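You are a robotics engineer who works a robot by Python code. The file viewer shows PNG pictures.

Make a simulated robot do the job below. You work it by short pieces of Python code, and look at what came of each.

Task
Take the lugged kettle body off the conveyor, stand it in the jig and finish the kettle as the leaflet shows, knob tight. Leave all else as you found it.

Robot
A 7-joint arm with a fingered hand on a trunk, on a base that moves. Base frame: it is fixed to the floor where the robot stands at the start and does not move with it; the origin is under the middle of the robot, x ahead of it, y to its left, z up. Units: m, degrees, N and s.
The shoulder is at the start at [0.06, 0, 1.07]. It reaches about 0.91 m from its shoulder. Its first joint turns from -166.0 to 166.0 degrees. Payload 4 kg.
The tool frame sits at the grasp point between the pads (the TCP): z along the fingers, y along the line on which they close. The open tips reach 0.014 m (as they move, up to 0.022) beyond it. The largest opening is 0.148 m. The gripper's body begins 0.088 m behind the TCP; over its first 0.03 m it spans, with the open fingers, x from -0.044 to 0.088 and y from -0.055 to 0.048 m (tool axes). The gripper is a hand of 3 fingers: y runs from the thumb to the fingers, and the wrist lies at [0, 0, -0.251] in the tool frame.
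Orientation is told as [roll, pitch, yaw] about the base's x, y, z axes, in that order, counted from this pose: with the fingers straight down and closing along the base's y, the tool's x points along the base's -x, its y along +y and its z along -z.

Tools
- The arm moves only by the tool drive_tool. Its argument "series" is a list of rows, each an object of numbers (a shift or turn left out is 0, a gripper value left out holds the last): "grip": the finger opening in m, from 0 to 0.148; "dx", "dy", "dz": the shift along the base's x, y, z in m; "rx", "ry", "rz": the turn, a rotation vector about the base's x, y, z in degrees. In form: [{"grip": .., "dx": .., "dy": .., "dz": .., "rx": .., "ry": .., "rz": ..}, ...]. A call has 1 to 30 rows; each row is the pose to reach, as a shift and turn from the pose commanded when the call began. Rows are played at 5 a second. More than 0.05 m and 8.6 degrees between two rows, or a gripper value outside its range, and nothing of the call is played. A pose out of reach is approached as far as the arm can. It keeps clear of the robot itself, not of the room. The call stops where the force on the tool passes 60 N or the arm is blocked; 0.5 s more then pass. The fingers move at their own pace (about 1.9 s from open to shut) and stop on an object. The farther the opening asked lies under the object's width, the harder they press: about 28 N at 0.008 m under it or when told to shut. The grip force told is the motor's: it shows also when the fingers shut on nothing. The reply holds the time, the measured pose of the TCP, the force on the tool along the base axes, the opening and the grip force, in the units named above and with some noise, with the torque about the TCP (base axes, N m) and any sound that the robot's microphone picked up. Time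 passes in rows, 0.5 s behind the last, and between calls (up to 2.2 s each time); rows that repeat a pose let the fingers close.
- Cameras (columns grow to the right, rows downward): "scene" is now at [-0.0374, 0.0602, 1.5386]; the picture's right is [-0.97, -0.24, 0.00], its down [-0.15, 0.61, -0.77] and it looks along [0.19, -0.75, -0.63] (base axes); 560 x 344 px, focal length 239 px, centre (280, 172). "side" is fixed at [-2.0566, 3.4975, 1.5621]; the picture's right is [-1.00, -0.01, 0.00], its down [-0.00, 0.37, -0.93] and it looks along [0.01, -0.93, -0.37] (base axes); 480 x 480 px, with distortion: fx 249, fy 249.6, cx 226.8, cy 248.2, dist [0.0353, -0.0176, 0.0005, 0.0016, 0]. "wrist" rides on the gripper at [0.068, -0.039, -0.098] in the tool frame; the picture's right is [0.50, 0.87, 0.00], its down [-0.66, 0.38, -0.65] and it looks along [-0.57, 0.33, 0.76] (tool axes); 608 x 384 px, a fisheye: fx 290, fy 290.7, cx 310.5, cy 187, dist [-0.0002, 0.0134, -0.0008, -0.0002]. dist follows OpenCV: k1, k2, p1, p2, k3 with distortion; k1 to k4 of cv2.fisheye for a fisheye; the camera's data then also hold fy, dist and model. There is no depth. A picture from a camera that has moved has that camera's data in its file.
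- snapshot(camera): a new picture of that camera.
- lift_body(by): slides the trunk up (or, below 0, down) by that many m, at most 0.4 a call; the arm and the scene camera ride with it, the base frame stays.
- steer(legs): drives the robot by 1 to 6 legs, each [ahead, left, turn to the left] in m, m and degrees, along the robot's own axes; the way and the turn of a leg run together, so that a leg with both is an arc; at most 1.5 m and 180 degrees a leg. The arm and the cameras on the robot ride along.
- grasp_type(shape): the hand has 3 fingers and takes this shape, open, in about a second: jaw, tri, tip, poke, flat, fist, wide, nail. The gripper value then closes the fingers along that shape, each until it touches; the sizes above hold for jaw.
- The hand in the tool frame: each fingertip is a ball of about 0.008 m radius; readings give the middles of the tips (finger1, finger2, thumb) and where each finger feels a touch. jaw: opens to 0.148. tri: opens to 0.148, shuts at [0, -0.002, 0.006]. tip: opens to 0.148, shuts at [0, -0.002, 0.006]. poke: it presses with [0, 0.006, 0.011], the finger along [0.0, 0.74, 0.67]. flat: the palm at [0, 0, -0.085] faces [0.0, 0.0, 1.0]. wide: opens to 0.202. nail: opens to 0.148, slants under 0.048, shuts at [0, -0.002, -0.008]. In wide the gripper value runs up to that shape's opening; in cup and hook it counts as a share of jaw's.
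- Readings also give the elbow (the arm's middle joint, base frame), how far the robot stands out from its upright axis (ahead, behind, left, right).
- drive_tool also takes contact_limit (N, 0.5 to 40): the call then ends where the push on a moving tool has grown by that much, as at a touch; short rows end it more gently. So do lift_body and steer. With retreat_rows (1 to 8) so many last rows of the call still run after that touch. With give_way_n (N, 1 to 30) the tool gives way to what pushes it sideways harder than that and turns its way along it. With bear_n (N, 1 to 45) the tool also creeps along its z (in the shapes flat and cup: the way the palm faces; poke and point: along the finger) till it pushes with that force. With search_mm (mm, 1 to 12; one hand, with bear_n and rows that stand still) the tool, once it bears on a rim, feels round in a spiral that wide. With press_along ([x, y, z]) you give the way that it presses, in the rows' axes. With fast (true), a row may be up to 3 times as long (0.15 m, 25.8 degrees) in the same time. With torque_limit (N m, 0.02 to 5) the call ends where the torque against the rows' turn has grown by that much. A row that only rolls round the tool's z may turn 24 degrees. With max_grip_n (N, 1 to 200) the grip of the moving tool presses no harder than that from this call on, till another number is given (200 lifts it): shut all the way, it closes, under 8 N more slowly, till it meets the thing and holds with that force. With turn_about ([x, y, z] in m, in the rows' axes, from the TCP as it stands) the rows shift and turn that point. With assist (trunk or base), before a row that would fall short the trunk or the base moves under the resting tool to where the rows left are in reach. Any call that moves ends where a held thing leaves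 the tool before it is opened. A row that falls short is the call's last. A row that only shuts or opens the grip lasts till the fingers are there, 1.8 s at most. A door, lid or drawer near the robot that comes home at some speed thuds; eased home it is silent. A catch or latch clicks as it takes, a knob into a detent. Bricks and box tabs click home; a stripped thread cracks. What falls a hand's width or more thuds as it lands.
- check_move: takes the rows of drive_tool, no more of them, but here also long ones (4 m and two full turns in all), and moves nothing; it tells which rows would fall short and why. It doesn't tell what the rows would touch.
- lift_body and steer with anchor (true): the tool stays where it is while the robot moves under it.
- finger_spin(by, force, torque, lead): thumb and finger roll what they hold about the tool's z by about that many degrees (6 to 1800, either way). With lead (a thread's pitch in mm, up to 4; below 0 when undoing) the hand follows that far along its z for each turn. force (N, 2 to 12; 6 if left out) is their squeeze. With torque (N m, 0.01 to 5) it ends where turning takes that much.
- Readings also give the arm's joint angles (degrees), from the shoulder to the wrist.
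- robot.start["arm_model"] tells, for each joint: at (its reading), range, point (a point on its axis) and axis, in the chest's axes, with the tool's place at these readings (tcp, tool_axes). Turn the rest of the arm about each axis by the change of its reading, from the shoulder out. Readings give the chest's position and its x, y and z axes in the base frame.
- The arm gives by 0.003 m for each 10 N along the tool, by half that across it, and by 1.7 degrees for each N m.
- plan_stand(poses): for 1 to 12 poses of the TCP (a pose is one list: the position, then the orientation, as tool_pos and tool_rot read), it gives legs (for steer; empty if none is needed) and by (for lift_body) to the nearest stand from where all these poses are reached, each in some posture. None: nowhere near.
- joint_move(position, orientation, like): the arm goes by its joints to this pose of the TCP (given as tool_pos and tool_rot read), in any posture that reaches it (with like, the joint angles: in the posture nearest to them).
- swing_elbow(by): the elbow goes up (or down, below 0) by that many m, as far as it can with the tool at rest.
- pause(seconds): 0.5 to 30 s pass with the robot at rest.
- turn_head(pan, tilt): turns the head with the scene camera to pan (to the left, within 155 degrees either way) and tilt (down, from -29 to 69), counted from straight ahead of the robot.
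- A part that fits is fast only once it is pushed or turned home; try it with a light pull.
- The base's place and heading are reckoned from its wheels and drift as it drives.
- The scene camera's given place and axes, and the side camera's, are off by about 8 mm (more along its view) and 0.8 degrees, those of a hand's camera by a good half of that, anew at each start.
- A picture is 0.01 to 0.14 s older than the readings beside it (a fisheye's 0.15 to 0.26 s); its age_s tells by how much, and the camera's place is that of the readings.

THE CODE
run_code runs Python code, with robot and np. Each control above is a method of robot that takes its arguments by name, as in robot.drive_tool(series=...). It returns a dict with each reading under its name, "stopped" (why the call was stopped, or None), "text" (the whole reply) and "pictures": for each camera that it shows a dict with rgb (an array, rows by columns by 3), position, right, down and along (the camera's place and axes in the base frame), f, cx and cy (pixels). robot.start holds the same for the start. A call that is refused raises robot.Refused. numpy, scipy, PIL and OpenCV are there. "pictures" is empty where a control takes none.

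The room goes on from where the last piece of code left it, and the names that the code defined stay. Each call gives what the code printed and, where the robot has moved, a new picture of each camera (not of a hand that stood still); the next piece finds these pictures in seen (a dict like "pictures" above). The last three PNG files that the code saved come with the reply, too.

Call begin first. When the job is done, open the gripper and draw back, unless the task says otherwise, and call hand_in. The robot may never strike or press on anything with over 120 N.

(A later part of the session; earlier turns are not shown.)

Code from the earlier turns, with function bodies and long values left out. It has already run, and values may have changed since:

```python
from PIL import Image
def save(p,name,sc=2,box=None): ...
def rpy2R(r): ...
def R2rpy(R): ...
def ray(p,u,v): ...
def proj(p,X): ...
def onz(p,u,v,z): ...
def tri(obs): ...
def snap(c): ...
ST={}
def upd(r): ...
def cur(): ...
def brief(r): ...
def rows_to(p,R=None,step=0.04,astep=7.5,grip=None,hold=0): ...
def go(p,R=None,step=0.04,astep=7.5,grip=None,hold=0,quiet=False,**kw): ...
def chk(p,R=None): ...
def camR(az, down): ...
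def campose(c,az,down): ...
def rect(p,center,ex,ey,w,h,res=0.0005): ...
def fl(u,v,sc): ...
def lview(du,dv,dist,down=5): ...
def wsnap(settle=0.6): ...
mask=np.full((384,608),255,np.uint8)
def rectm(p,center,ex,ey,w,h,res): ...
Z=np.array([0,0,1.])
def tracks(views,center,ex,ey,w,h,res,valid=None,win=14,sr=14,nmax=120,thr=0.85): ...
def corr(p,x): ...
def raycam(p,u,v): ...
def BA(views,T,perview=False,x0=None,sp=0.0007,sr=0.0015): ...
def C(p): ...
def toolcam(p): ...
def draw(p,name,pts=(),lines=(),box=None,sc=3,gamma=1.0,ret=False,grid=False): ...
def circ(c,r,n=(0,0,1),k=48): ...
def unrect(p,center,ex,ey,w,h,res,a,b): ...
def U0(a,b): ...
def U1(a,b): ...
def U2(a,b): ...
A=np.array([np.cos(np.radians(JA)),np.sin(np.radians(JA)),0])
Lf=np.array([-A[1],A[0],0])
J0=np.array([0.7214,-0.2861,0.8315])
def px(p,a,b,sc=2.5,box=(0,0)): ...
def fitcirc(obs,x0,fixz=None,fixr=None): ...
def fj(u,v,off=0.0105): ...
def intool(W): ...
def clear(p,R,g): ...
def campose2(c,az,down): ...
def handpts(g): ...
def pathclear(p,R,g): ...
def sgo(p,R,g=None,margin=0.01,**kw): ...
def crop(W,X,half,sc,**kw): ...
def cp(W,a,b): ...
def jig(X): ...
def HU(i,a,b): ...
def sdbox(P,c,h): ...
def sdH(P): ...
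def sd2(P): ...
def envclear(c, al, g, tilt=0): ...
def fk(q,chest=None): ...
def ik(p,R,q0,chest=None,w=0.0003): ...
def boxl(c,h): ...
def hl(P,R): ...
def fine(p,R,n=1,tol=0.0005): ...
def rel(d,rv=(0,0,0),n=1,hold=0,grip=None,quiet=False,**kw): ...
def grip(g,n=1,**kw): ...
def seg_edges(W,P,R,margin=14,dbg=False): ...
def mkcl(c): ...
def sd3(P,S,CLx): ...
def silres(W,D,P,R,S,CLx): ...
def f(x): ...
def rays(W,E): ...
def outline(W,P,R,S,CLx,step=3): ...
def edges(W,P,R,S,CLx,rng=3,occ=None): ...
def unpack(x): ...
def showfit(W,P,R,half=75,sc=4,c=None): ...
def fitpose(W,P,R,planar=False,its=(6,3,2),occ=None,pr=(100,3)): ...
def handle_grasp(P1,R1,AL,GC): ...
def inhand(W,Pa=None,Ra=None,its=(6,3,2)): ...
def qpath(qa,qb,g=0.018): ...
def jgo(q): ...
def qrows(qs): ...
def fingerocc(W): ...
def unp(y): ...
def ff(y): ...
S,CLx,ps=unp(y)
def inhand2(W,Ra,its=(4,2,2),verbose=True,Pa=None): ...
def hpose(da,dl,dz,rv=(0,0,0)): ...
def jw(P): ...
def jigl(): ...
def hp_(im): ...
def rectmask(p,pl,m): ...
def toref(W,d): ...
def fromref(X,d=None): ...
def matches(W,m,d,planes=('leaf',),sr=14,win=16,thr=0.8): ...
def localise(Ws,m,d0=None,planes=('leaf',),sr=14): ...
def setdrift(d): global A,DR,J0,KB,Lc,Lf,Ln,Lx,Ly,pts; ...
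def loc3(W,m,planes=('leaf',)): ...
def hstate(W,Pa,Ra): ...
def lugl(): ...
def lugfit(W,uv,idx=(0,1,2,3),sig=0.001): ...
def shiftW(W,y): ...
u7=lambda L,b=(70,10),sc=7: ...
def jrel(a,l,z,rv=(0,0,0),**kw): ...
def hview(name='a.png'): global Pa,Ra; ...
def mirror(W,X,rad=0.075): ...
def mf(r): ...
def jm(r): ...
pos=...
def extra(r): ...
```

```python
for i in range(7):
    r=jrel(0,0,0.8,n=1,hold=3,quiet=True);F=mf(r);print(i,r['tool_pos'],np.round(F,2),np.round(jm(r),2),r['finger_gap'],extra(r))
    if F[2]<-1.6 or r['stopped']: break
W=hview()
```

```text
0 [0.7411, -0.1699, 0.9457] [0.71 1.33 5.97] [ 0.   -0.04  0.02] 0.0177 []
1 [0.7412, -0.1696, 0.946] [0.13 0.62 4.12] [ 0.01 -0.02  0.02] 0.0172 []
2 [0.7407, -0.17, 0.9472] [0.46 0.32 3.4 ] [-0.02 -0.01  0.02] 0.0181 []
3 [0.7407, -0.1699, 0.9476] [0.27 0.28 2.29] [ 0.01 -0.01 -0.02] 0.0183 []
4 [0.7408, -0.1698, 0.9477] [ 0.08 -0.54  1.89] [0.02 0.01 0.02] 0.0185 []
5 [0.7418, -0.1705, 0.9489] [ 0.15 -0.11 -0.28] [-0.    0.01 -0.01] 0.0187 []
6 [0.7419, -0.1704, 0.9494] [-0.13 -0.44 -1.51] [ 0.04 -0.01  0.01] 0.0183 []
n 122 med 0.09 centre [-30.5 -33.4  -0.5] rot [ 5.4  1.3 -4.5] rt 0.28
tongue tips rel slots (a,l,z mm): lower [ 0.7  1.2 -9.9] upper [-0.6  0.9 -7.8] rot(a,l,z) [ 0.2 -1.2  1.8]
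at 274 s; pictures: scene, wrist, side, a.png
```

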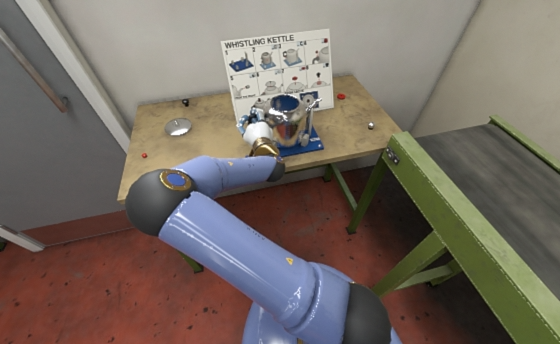

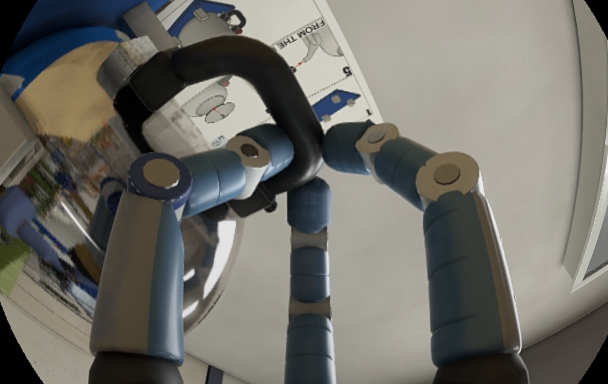

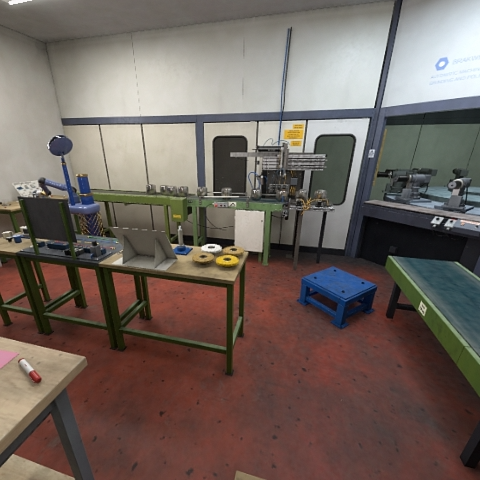

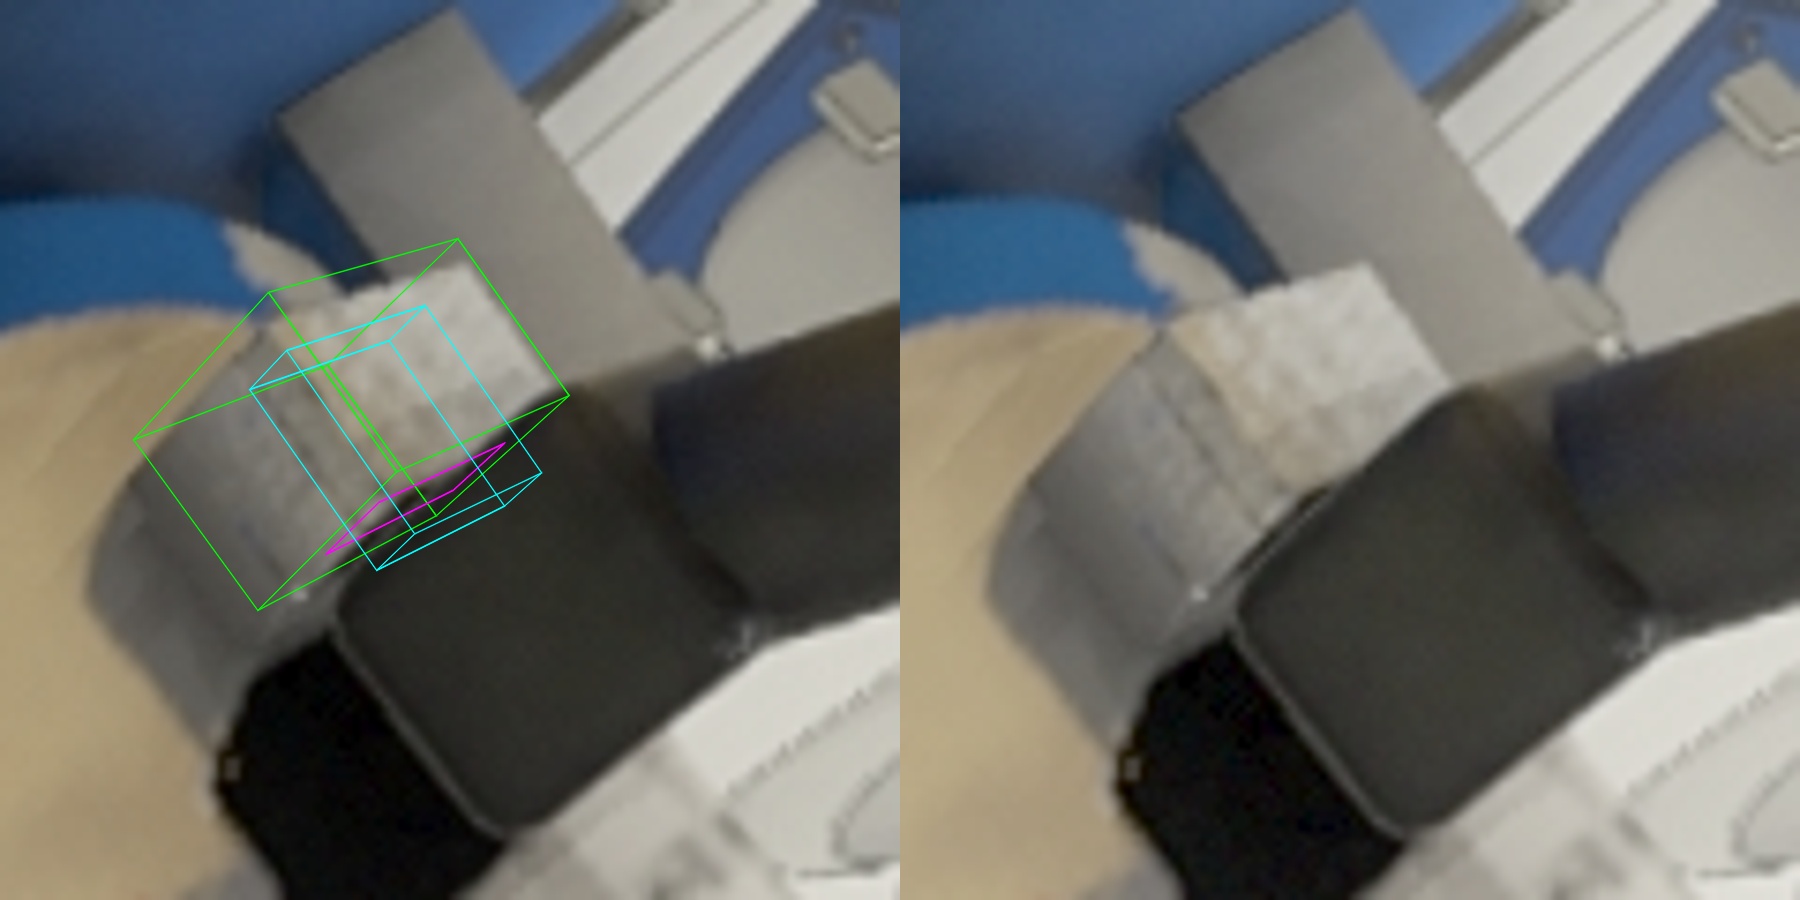

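```python
jrel(0,0,-1.0,n=1,hold=1,quiet=True)
grip(0.027)
r=jrel(-30,0,0,n=10,contact_limit=3)
if not r['stopped']:
    r=jrel(-20,40,30,n=4)
    grip(0.12)
    W=C(wsnap());draw(W,'a.png',box=(0,0,400,300),sc=4,gamma=0.6)
```

```text
t 276.2 pos [0.7419, -0.1707, 0.949] rot [85.2, -31.2, -99.0] F [-0.2, 0.4, -0.5] M [0.01, 0.04, 0.0] gap 0.0274 gf 0.0 stop None
   >> mean force: [-0.02, 0.32, 0.07]
   >> joints allow a turn about the tool's z of: [320.0, -260.0]
   tips [[0.0186, 0.0105, 0.0048], [-0.0178, 0.0097, 0.0047], [0.0006, -0.0216, 0.0058]]
t 278.7 pos [0.712, -0.1628, 0.9475] rot [85.2, -31.3, -99.1] F [0.4, 0.6, 0.7] M [0.01, 0.02, 0.05] gap 0.0286 gf 0.0 stop None
   >> joints allow a turn about the tool's z of: [320.0, -260.0]
t 280.0 pos [0.7024, -0.1189, 0.9786] rot [85.2, -31.3, -98.9] F [-0.7, -0.6, 0.0] M [-0.01, 0.04, 0.03] gap 0.0286 gf 0.1 stop None
   >> joints allow a turn about the tool's z of: [320.0, -260.0]
t 281.8 pos [0.7023, -0.1191, 0.9785] rot [85.2, -31.1, -99.0] F [-0.4, 0.2, 0.1] M [-0.03, 0.02, -0.05] gap 0.1167 gf 0.0 stop None
   >> mean force: [-0.16, -0.12, 0.12]
   >> joints allow a turn about the tool's z of: [320.0, -260.0]
   tips [[0.0583, 0.0335, 0.0062], [-0.0577, 0.0346, 0.006], [0.0001, -0.0686, 0.0056]]
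at 282 s; pictures: scene, wrist, side, a.png
```

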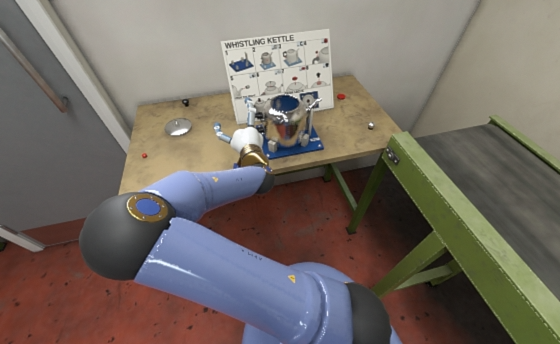

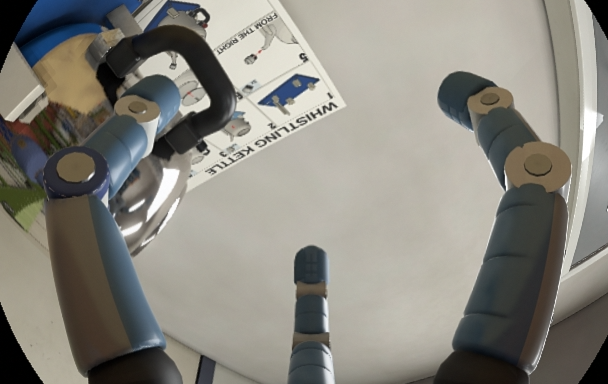

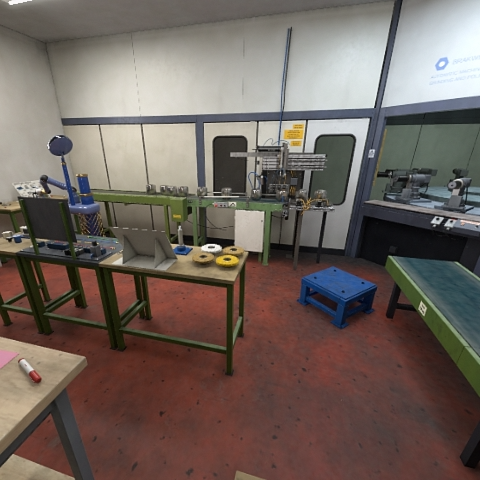

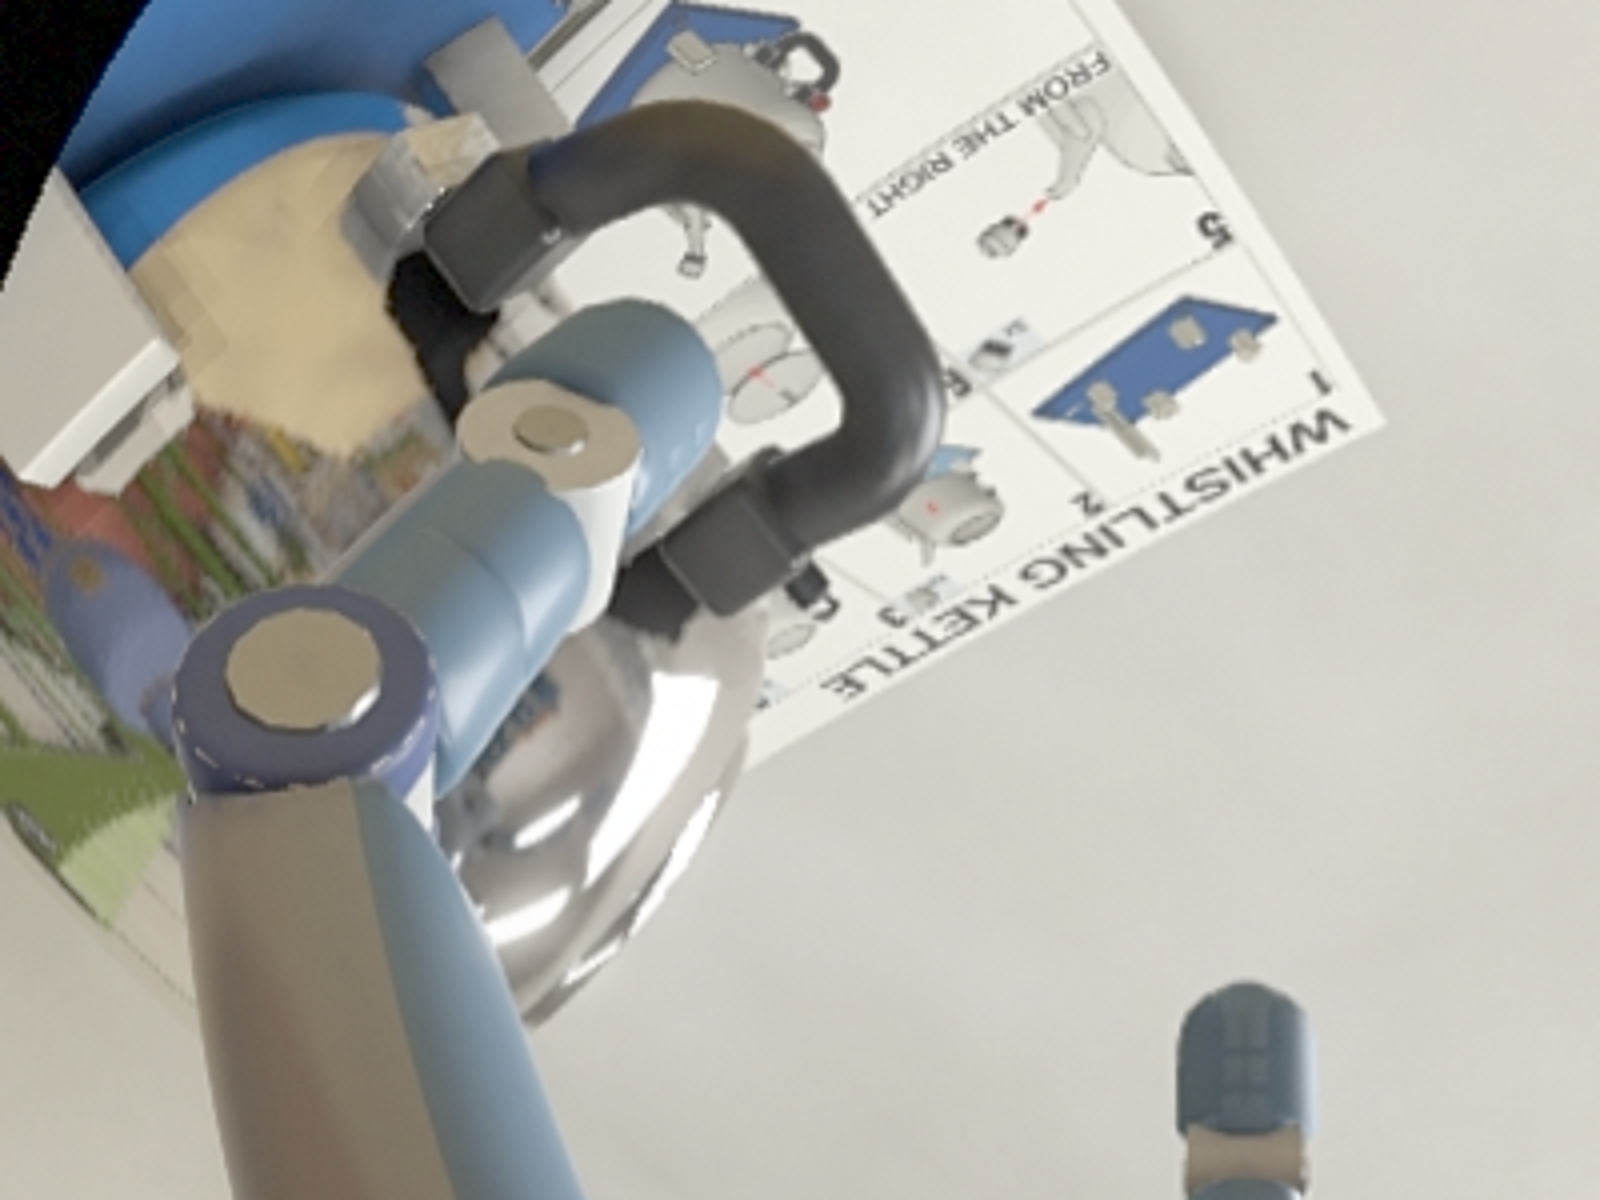

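```python
r=jrel(0,90,130,n=5)
upd(robot.lift_body(by=0.06))
Pt_=J0+0.27*Lf-0.10*A+0.25*Z
q,e=ik(Pt_,rpy2R([0,0,-45]),[-20,20,0,90,0,70,0]);print(q,e,ST['joint angles'],qpath(np.array(ST['joint angles']),q,0.12))
try: r=jgo(q)
except robot.Refused as ex: print(ex)
```

```text
t 283.9 pos [0.725, -0.0309, 1.1087] rot [85.0, -31.1, -98.9] F [0.2, 0.0, -0.7] M [0.02, -0.01, 0.01] gap 0.1167 gf 0.0 stop None
   >> joints allow a turn about the tool's z of: [220.0, -290.0]
[-17.894   41.8768   6.1497  47.6911  -4.096   90.601  -36.1607] 9.429222525202196e-06 [-90.6, 43.2, -82.9, 121.2, 6.4, -29.4, 6.4] {'kettle': 0.1547, 'table': 0.1204, 'leaf': 1.0, 'spout': 0.3031, 'blocks': 0.1785}
t 288.1 pos [0.6927, 0.0002, 1.0826] rot [0.2, -0.2, -45.3] F [0.8, 0.1, -0.7] M [0.02, -0.02, 0.01] gap 0.1168 gf 0.0 stop None
[-18.0, 41.5, 5.9, 48.4, -3.9, 89.9, -36.0]
at 288 s; pictures: scene, wrist, side
```

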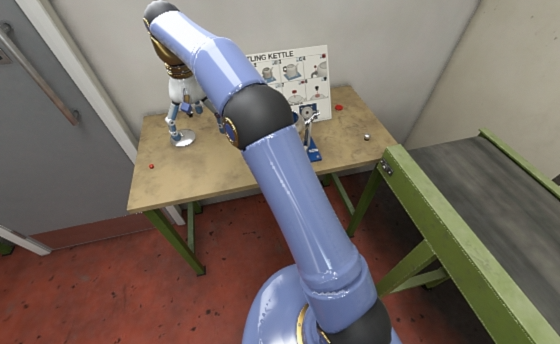

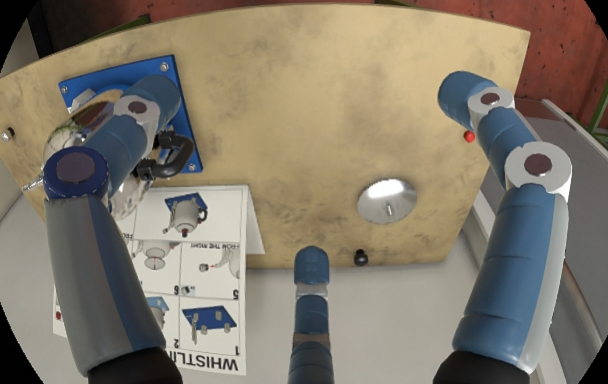

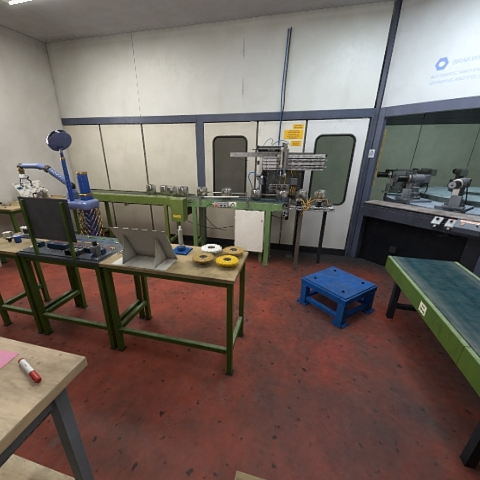

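```python
W=C(wsnap())
print('cap',jig(onz(W,470,136,0.828)),'lid',jig(onz(W,387,200,0.83)),'knob',jig(onz(W,361,258,0.835)),'edge',jig(onz(W,310,4,0.82)),'corner',jig(onz(W,529,32,0.82)),'back',jig(onz(W,448,262,0.82)))
r=upd(robot.steer(legs=[[0.235,0.21,0]],anchor=True));print(r['text'])
grip(0.148)
W=C(wsnap());dd=localise([W],mask,sr=22)
```

```text
cap [ 0.0306  0.5103 -0.004 ] lid [ 0.1587  0.3934 -0.002 ] knob [0.3181 0.3651 0.003 ] edge [-0.1422  0.2696 -0.012 ] corner [-0.142   0.5724 -0.012 ] back [ 0.3797  0.5896 -0.012 ]
time: 295.6
tool_pos: [0.6958, 0.0002, 1.0821]
tool_rot: [0.1, -0.2, -45.3]
force: [0.8, 0.6, -0.2]
moment: [-0.01, 0.04, -0.03]
finger_gap: 0.1168
grasp_force: 0.1
shape: jaw
fingertips: [[0.0583, 0.0335, 0.0062], [-0.0577, 0.0346, 0.006], [0.0001, -0.0686, 0.0056]]
joint angles: [-0.8, -8.8, -2.2, 118.1, -0.3, 70.4, -59.5]
elbow: [0.3872, 0.083, 1.4069]
trunk travel left (down, up): [-0.503, 0.087]
robot x, y, heading: [0.3434, 0.0925, -13.4]
stands out: [0.446, 0.35, 0.32, 0.309]
chest position: [0.3447, 0.0955, 1.0677]
chest axes: [[0.9719, -0.2353, -0.0001], [0.2353, 0.9719, 0.0], [0.0001, 0.0, 1.0]]
head pan, tilt: [-15.1, 50.0]
t 296.6 pos [0.6958, 0.0003, 1.0822] rot [0.1, -0.2, -45.3] F [-0.6, 0.6, 0.5] M [-0.01, 0.03, -0.03] gap 0.1475 gf 0.0 stop None
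   >> mean force: [0.08, -0.04, 0.21]
   >> joints allow a turn about the tool's z of: [240.0, -110.0]
   tips [[0.0715, 0.0416, 0.006], [-0.0706, 0.0403, 0.0055], [-0.0006, -0.0822, 0.0065]]
n [119] med px 0.04 drift mm [-2.76 -2.8   0.72] deg -0.15
at 297 s; pictures: scene, wrist, side
```

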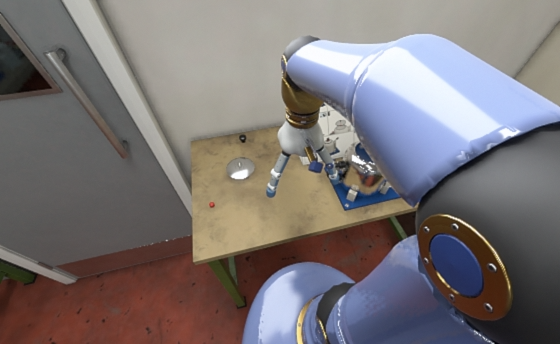

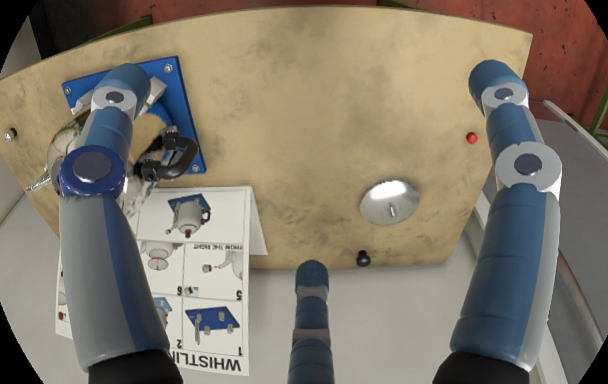

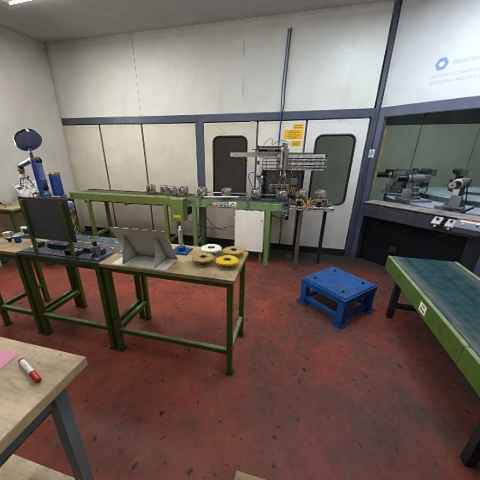

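```python
setdrift(dd)
_clear0=clear
def clear(p,R,g):
    o=_clear0(p,R,g)
    if np.shape(R)==(3,): R=rpy2R(R)
    H=handpts(g);X=np.array(p)+H[:,:3]@R.T;d=X-J0;Ph=np.stack([0.0869-d@Lf,0.0808-d[:,2],d@A],1)
    o['handle']=round(float((sd3(Ph,S,CLx)-H[:,3]).min()),4)
    o['wall']=round(float((0.385-d@A-H[:,3]).min()),4);return o
PIN=jw([0,0.089,0.127])
PV=[]
for off,az,dn in [(0.07*Lf-0.08*A+0.15*Z,-55,42),(0.11*Lf+0.13*Z,-104.6,35),(0.08*Lf+0.07*A+0.15*Z,-148,42)]:
    p,R=campose2(PIN+off,az,dn);print(p,R2rpy(R),clear(p,R,0.148))
    sgo(p,R,quiet=True);PV.append(C(wsnap()))
dd=localise(PV+[W],mask)
Image.fromarray(np.hstack([crop(W_,PIN,40,7.5,gamma=0.6,pts=[PIN]) for W_ in PV])).save('a.png')
```

```text
[ 0.735  -0.179   1.0237] [  3.6899  -6.1657 -84.5557] {'kettle': 0.042, 'table': 0.1835, 'leaf': 0.1621, 'spout': 0.1508, 'blocks': 0.1296, 'handle': 0.081, 'wall': 0.3286}
[ 0.75   -0.182   1.0146] [   7.2166  -12.2397 -134.7207] {'kettle': 0.0391, 'table': 0.1697, 'leaf': 0.1269, 'spout': 0.1255, 'blocks': 0.1342, 'handle': 0.0775, 'wall': 0.3057}
[ 0.7622 -0.182   1.0237] [   3.6899   -6.1657 -177.5557] {'kettle': 0.0407, 'table': 0.1835, 'leaf': 0.1166, 'spout': 0.1465, 'blocks': 0.1303, 'handle': 0.0818, 'wall': 0.2853}
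n [229, 139, 59, 118] med px 0.19 drift mm [-2.05 -3.64 -0.42] deg -0.03
at 304 s; pictures: scene, wrist, side, a.png
```

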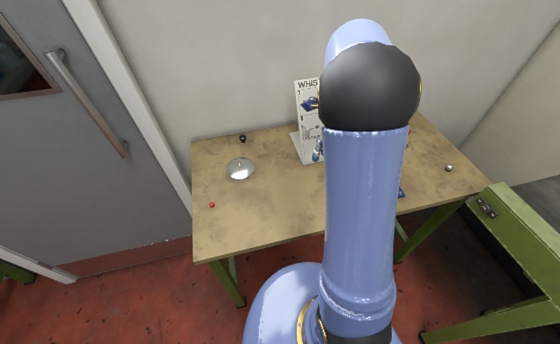

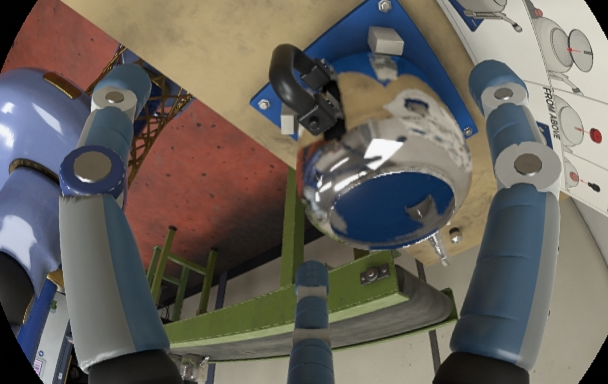

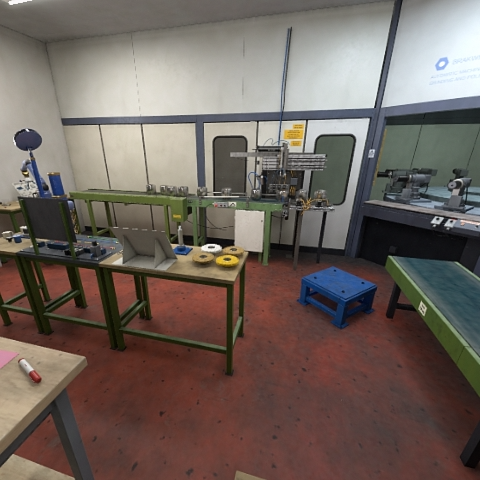

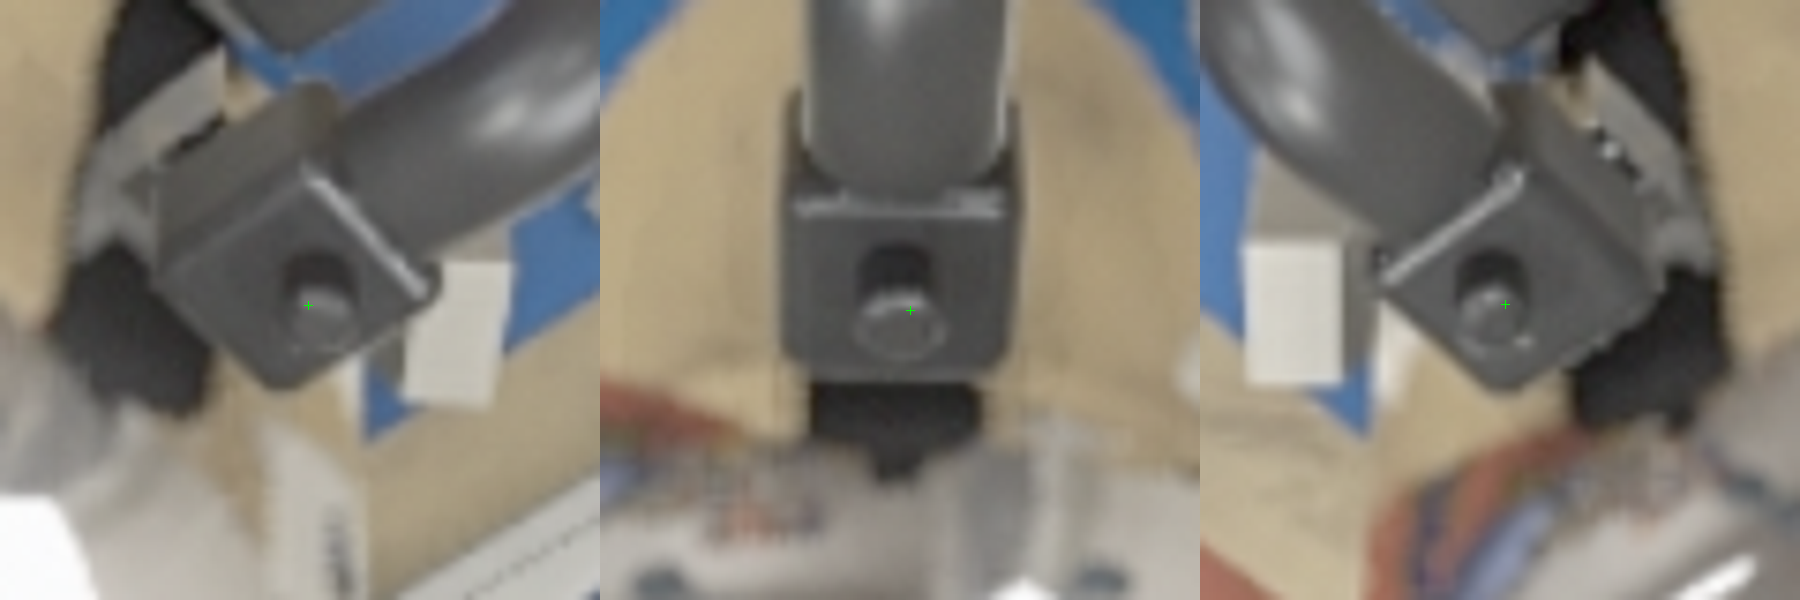

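```python
setdrift(dd)
ob=[(322,322),(900,327),(1493,320)]
PIN,e=tri([cp(W_,*o) for W_,o in zip(PV,ob)]);print(PIN,jig(PIN),e)
PV2=[loc3(W_,mask) for W_ in PV]
PIN2,e=tri([cp(W_,*o) for W_,o in zip(PV2,ob)]);print(jig(PIN2),e)
CAP=jw([0.031,0.510,-0.004])
sgo(jw([0.0,0.30,0.2]),[0,0,-100],quiet=True)
QV=[]
for y_,off in [(-100,(0.0,0.0)),(-20,(0,0)),(60,(0,0))]:
    sgo(CAP+[0,0,0.05],[0,0,y_],quiet=True);QV.append(C(wsnap()));print(ST['joint angles'])
Image.fromarray(np.hstack([crop(W_,CAP,40,7.5,gamma=0.8,pts=[CAP]) for W_ in QV])).save('a.png')
```

```text
[ 0.7465 -0.1955  0.9616] [0.0004 0.0899 0.1297] [0.4, 0.9, 0.5]
loc n 228 med 0.07 extra [-0.58  0.47 -0.03]
loc n 135 med 0.08 extra [0.39 0.18 0.39]
loc n 59 med 0.08 extra [-0.29  0.55  0.3 ]
[0.0001 0.0901 0.1297] [0.3, 0.3, 0.1]
[-27.1, 36.4, 1.1, 95.2, -0.5, 48.3, 24.6]
[-13.7, 38.0, 19.9, 95.1, -15.9, 49.8, -43.5]
[-1.1, 42.5, 38.2, 95.4, -31.4, 53.1, -112.2]
at 316 s; pictures: scene, wrist, side, a.png
```

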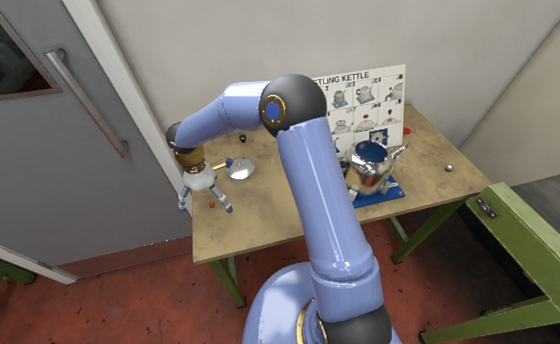

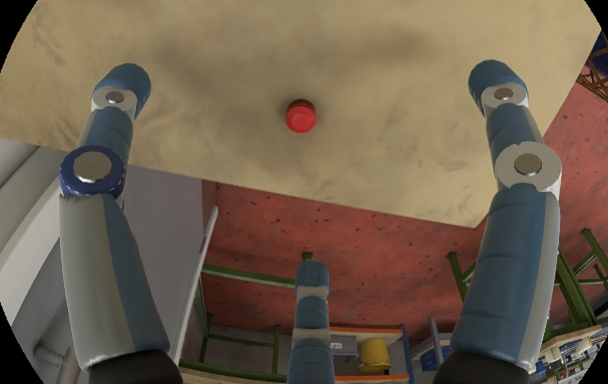

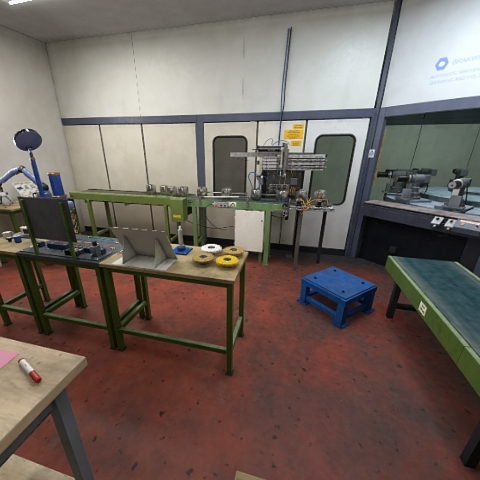

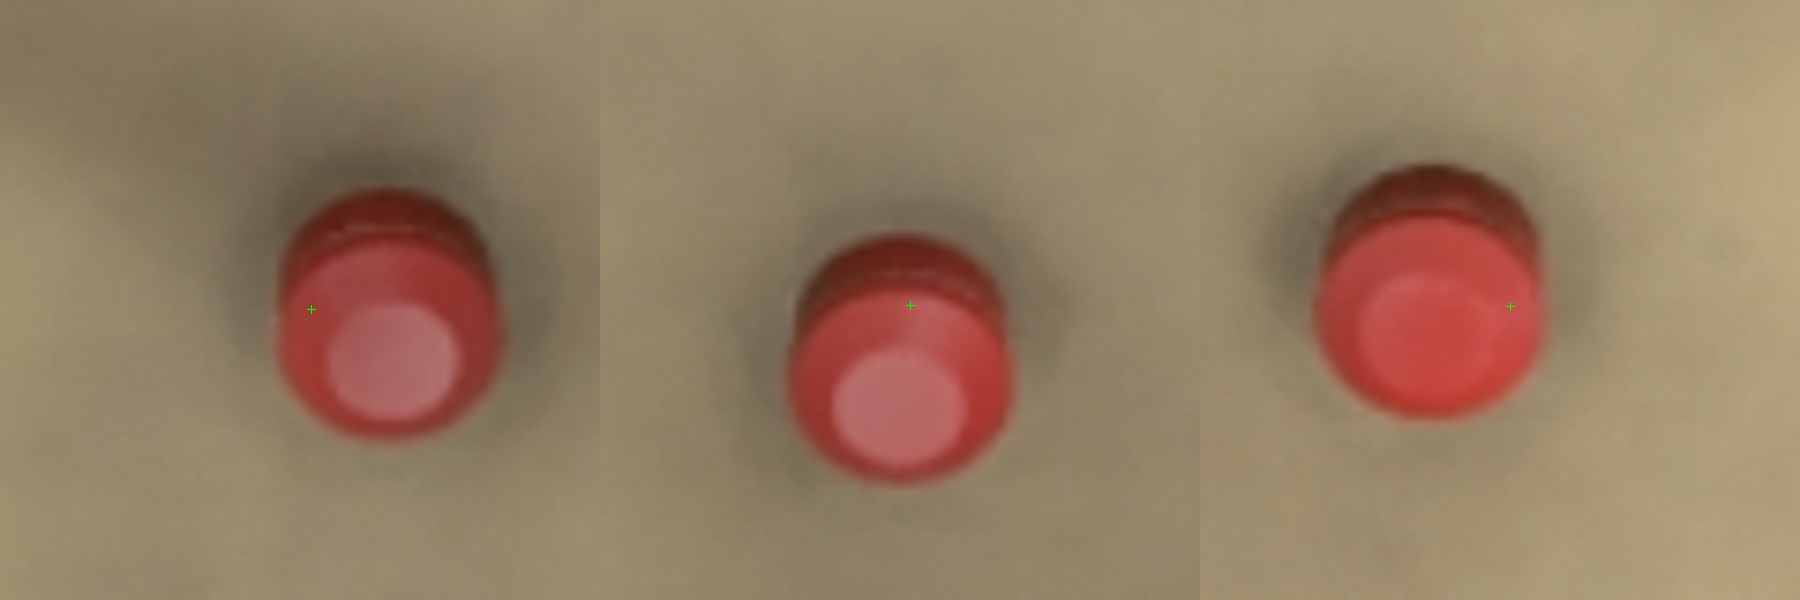

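```python
CT,e=tri([cp(W_,*o) for W_,o in zip(QV,[(393,361),(899,407),(1428,334)])]);print(CT,jig(CT),e)
def prof(c,P,n=(0,0,1)): return [circ(np.array(c)+np.array(n)*z,r,n) for z,r in P]
CB=np.array([CT[0],CT[1],0.82])
CP=[(0,0.0085),(0.0115,0.0085),(CT[2]-0.82,0.005)]
Image.fromarray(np.hstack([crop(W_,CB+[0,0,0.007],30,10,gamma=0.8,lines=prof(CB,CP)) for W_ in QV])).save('a.png')
```

```text
[0.8883 0.2033 0.8324] [0.0369 0.5116 0.0005] [0.3, 0.4, 0.7]
at 316 s; pictures: a.png
```

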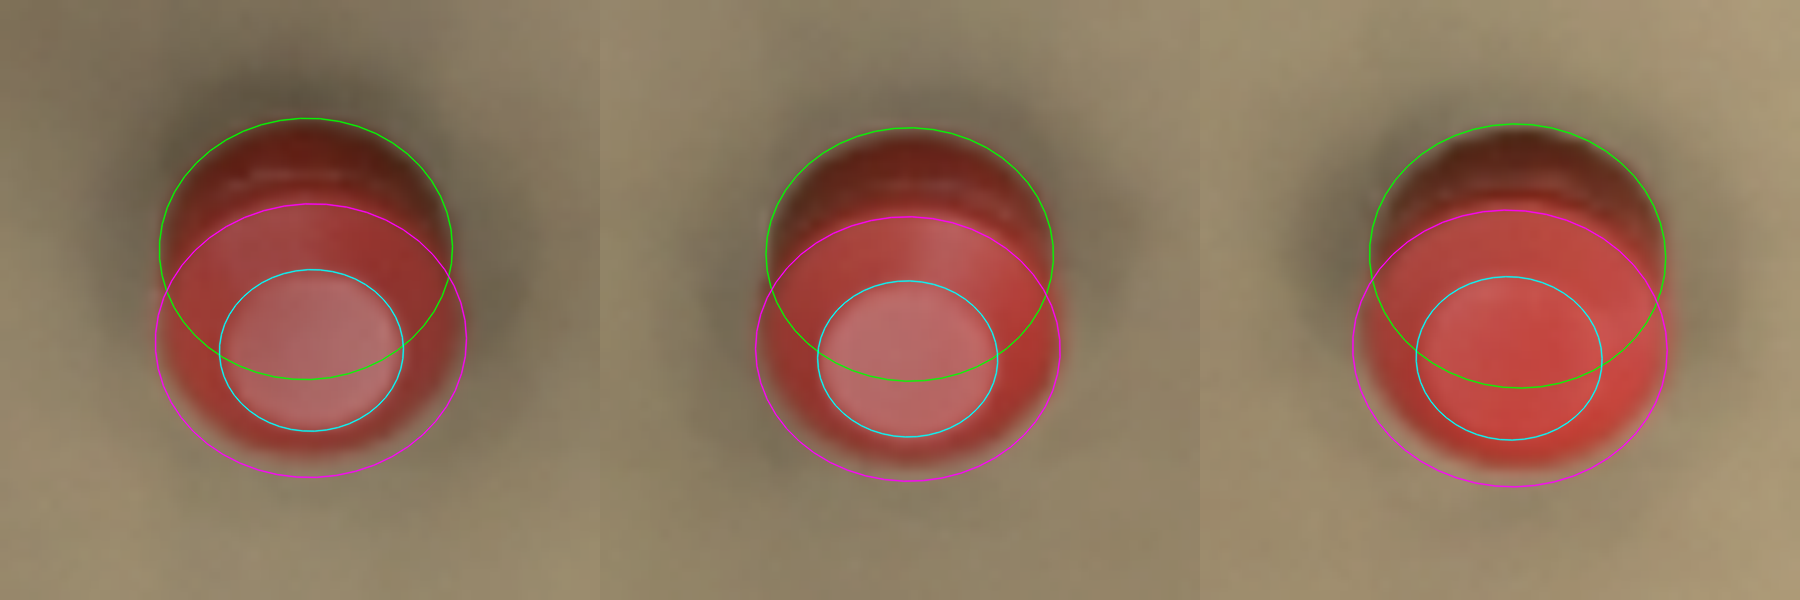

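```python
dome=[(0.12+0.03*np.sin(t),0.045+0.03*np.cos(t)) for t in np.radians([0,20,40,60,82])]
ims=[draw(W_,'',box=(130,90,490,290),sc=4,gamma=0.9,lines=prof(J0,dome),ret=True) for W_ in PV2[:2]]
Image.fromarray(np.vstack(ims)).save('a.png')
```

```text
at 316 s; pictures: a.png
```

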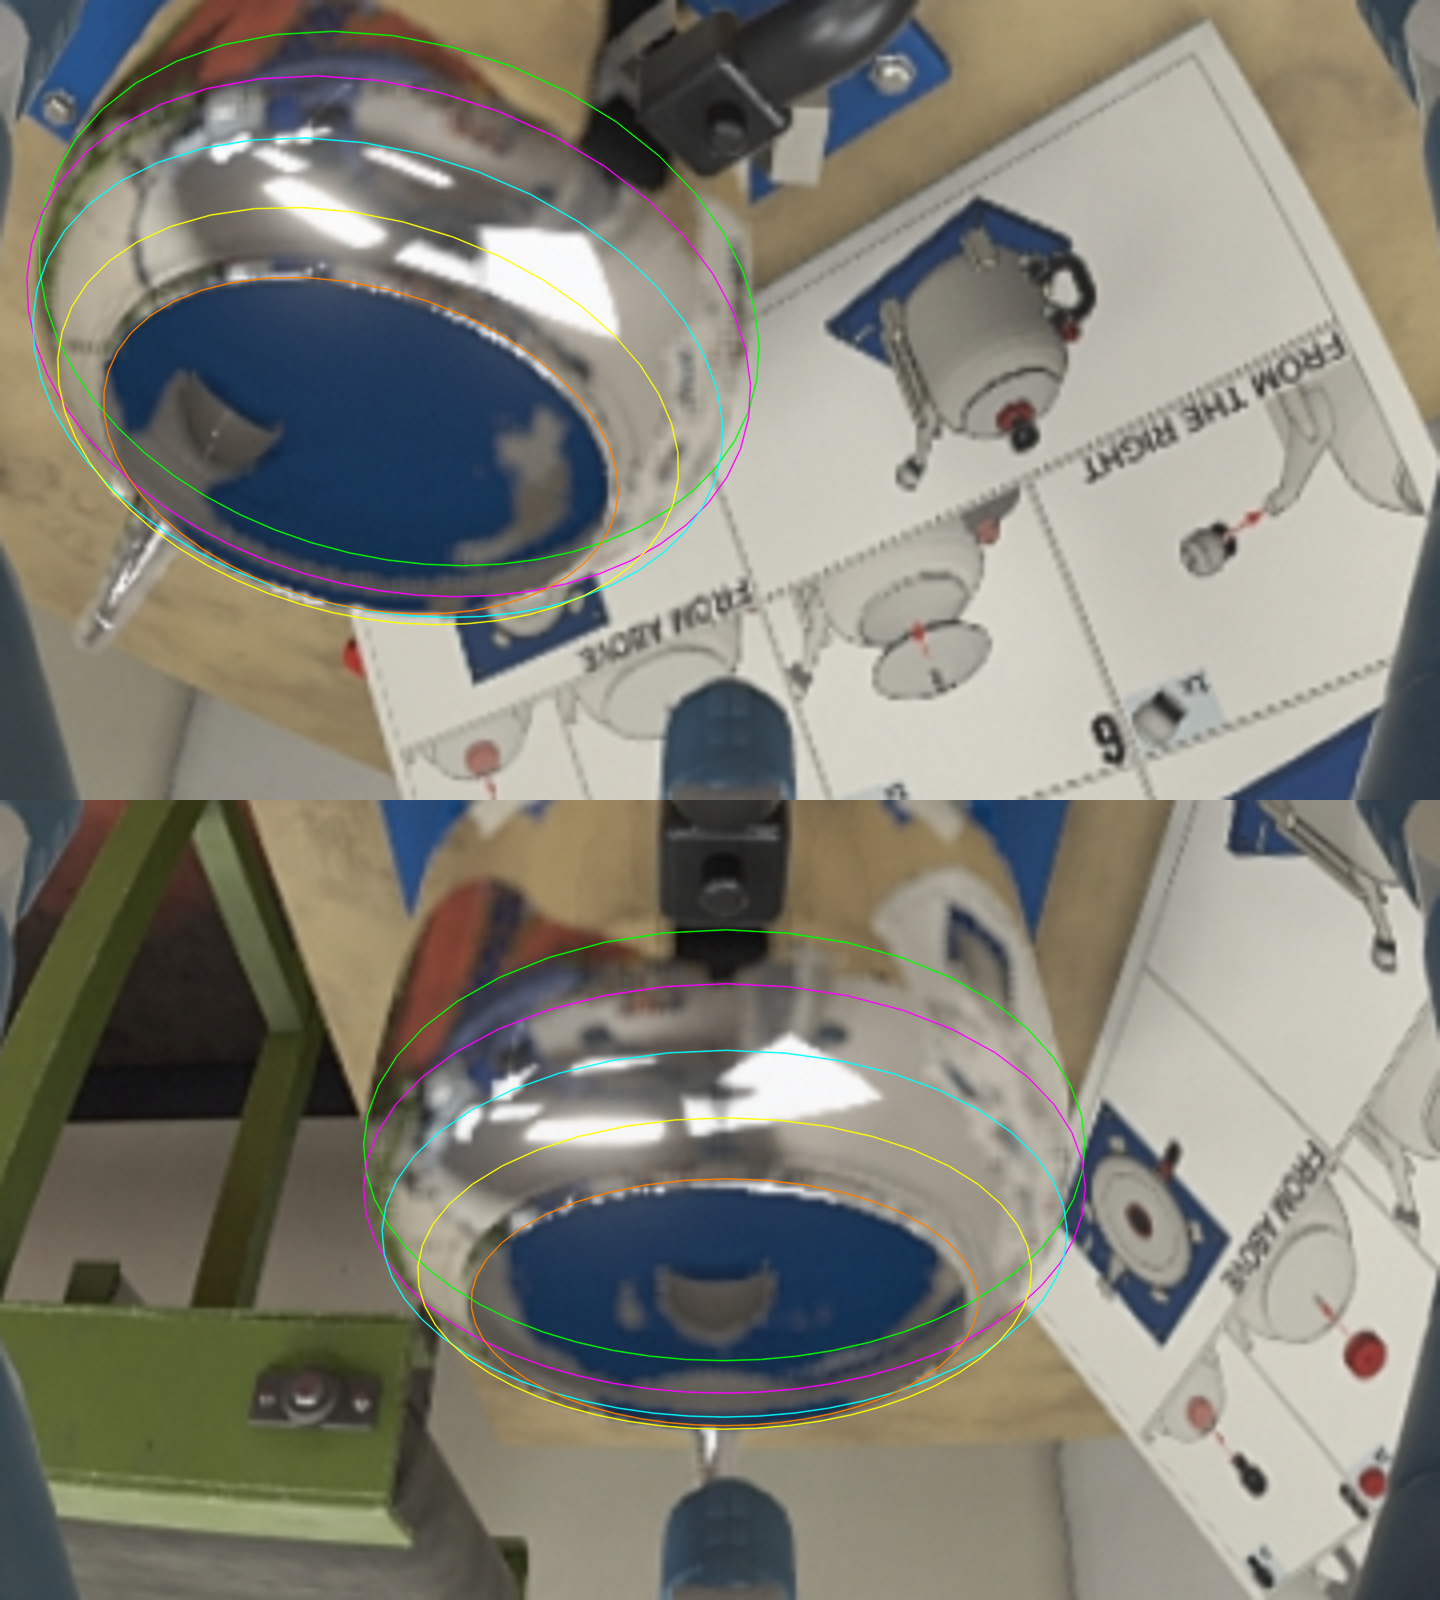

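```python
YC=-74.65
go([CB[0],CB[1],0.88],[0,0,0],quiet=True)
go([CB[0],CB[1],0.862],[0,0,YC],quiet=True);grip(0.030)
W=fine([CB[0],CB[1],0.858],[0,0,YC],n=2)
Image.fromarray(crop(W,CB+[0,0,0.007],50,8,gamma=0.8,lines=prof(CB,[(0,0.0083),(0.0098,0.0083),(0.0124,0.0048)]))).save('a.png')
```

```text
t 323.0 pos [0.8899, 0.2035, 0.8614] rot [-0.1, 0.2, -74.5] F [-0.7, -0.6, 0.6] M [0.02, 0.01, -0.01] gap 0.029 gf 0.0 stop None
   >> mean force: [0.08, 0.02, 0.03]
   >> joints allow a turn about the tool's z of: [210.0, -210.0]
   tips [[0.0182, 0.0116, 0.006], [-0.0191, 0.0105, 0.0061], [-0.0003, -0.0228, 0.0069]]
fine err mm [-0.1  0.2  0.8] [-0.1 -0.1 -0.1]
at 326 s; pictures: scene, wrist, side, a.png
```

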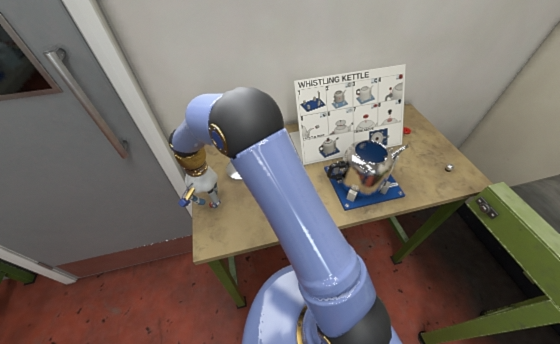

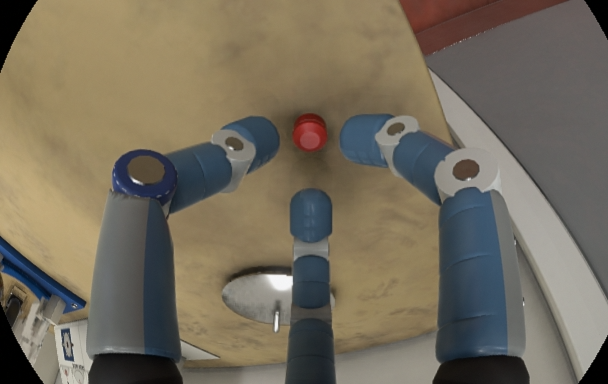

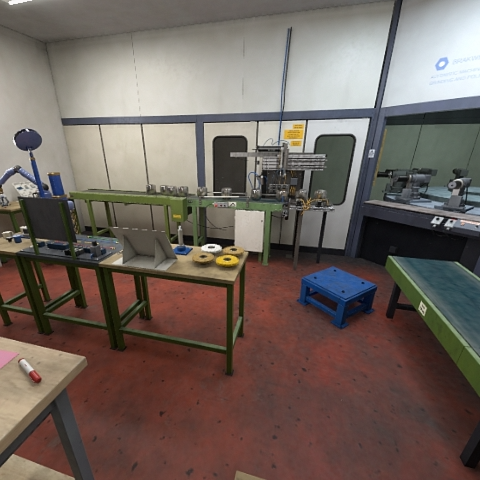

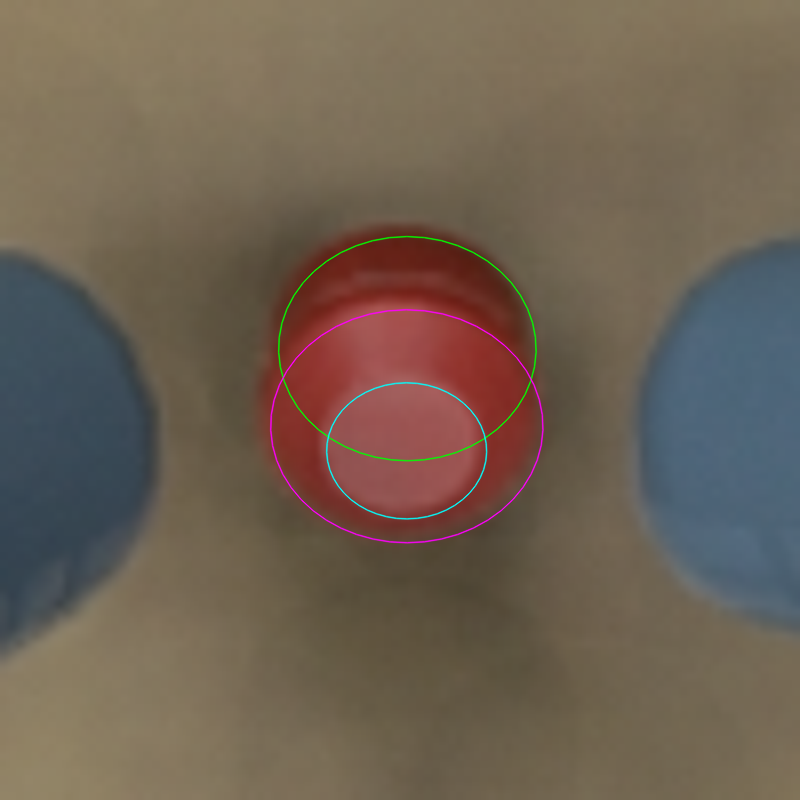

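```python
r=rel([0,0,-0.028],n=14,contact_limit=3)
r=grip(0.0,n=2,max_grip_n=5,bear_n=3)
Wc0=C(wsnap())
r=rel([0,0,0.008],n=3,hold=2)
Wc1=C(wsnap(1.0));brief(ST)
CPF=[(0,0.0083),(0.0098,0.0083),(0.0124,0.0048)]
def toolprof(b,P): return [circ(np.array(b)-np.array([0,0,z]),r) for z,r in P]
Image.fromarray(np.hstack([crop(toolcam(W_),[0,0,0.006],50,8,gamma=0.8,lines=toolprof([0,0,0.0145],CPF)) for W_ in (Wc0,Wc1)])).save('a.png')
```

```text
t 328.9 pos [0.8885, 0.2019, 0.8354] rot [-0.1, 0.2, -74.5] F [0.5, 0.0, 1.1] M [0.01, 0.0, 0.03] gap 0.0299 gf 0.1 stop stopped in row 14: the force on the tool changed by as much as was asked; the commanded pose now lies on the row's line, as far along as the tool got
   >> touch: [-, [-0.0188, 0.0099, 0.0146], -]
   >> joints allow a turn about the tool's z of: [210.0, -210.0]
   >> stopped in row 14: the force on the tool changed by as much as was asked; the commanded pose now lies on the row's line, as far along as the tool got
t 330.4 pos [0.8874, 0.2025, 0.8341] rot [-0.1, 0.2, -74.5] F [0.4, 0.4, 0.8] M [0.0, 0.0, 0.02] gap 0.0136 gf 4.4 stop None
   >> mean force: [0.19, -0.04, 1.27]
   >> touch: [[0.0084, 0.005, 0.0057], [-0.0071, 0.0049, 0.0061], [0.0004, -0.0092, 0.007]]
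   >> joints allow a turn about the tool's z of: [210.0, -210.0]
   tips [[0.0128, 0.0062, 0.0063], [-0.0121, 0.0075, 0.0052], [0.0005, -0.0137, 0.0066]]
t 332.1 pos [0.8882, 0.2028, 0.8419] rot [-0.1, 0.2, -74.5] F [0.0, -0.5, 0.0] M [0.0, -0.01, -0.02] gap 0.0136 gf 4.8 stop None
   >> mean force: [-0.06, -0.14, 0.04]
   >> touch: [[0.0081, 0.0053, 0.0056], [-0.0067, 0.004, 0.0056], [-0.0002, -0.0073, 0.0059]]
   >> joints allow a turn about the tool's z of: [210.0, -210.0]
t 333.1 pos [0.8881, 0.2027, 0.8418] rot [-0.1, 0.2, -74.5] F [-0.1, 0.9, 0.8] M [0.02, 0.01, 0.02] gap 0.0136 gf 4.8 stop None
   >> mean force: [0.0, -0.07, 0.35]
   >> touch: [[0.0077, 0.005, 0.0067], [-0.0076, 0.0052, 0.0056], [0.0002, -0.0073, 0.0057]]
at 333 s; pictures: scene, wrist, side, a.png
```

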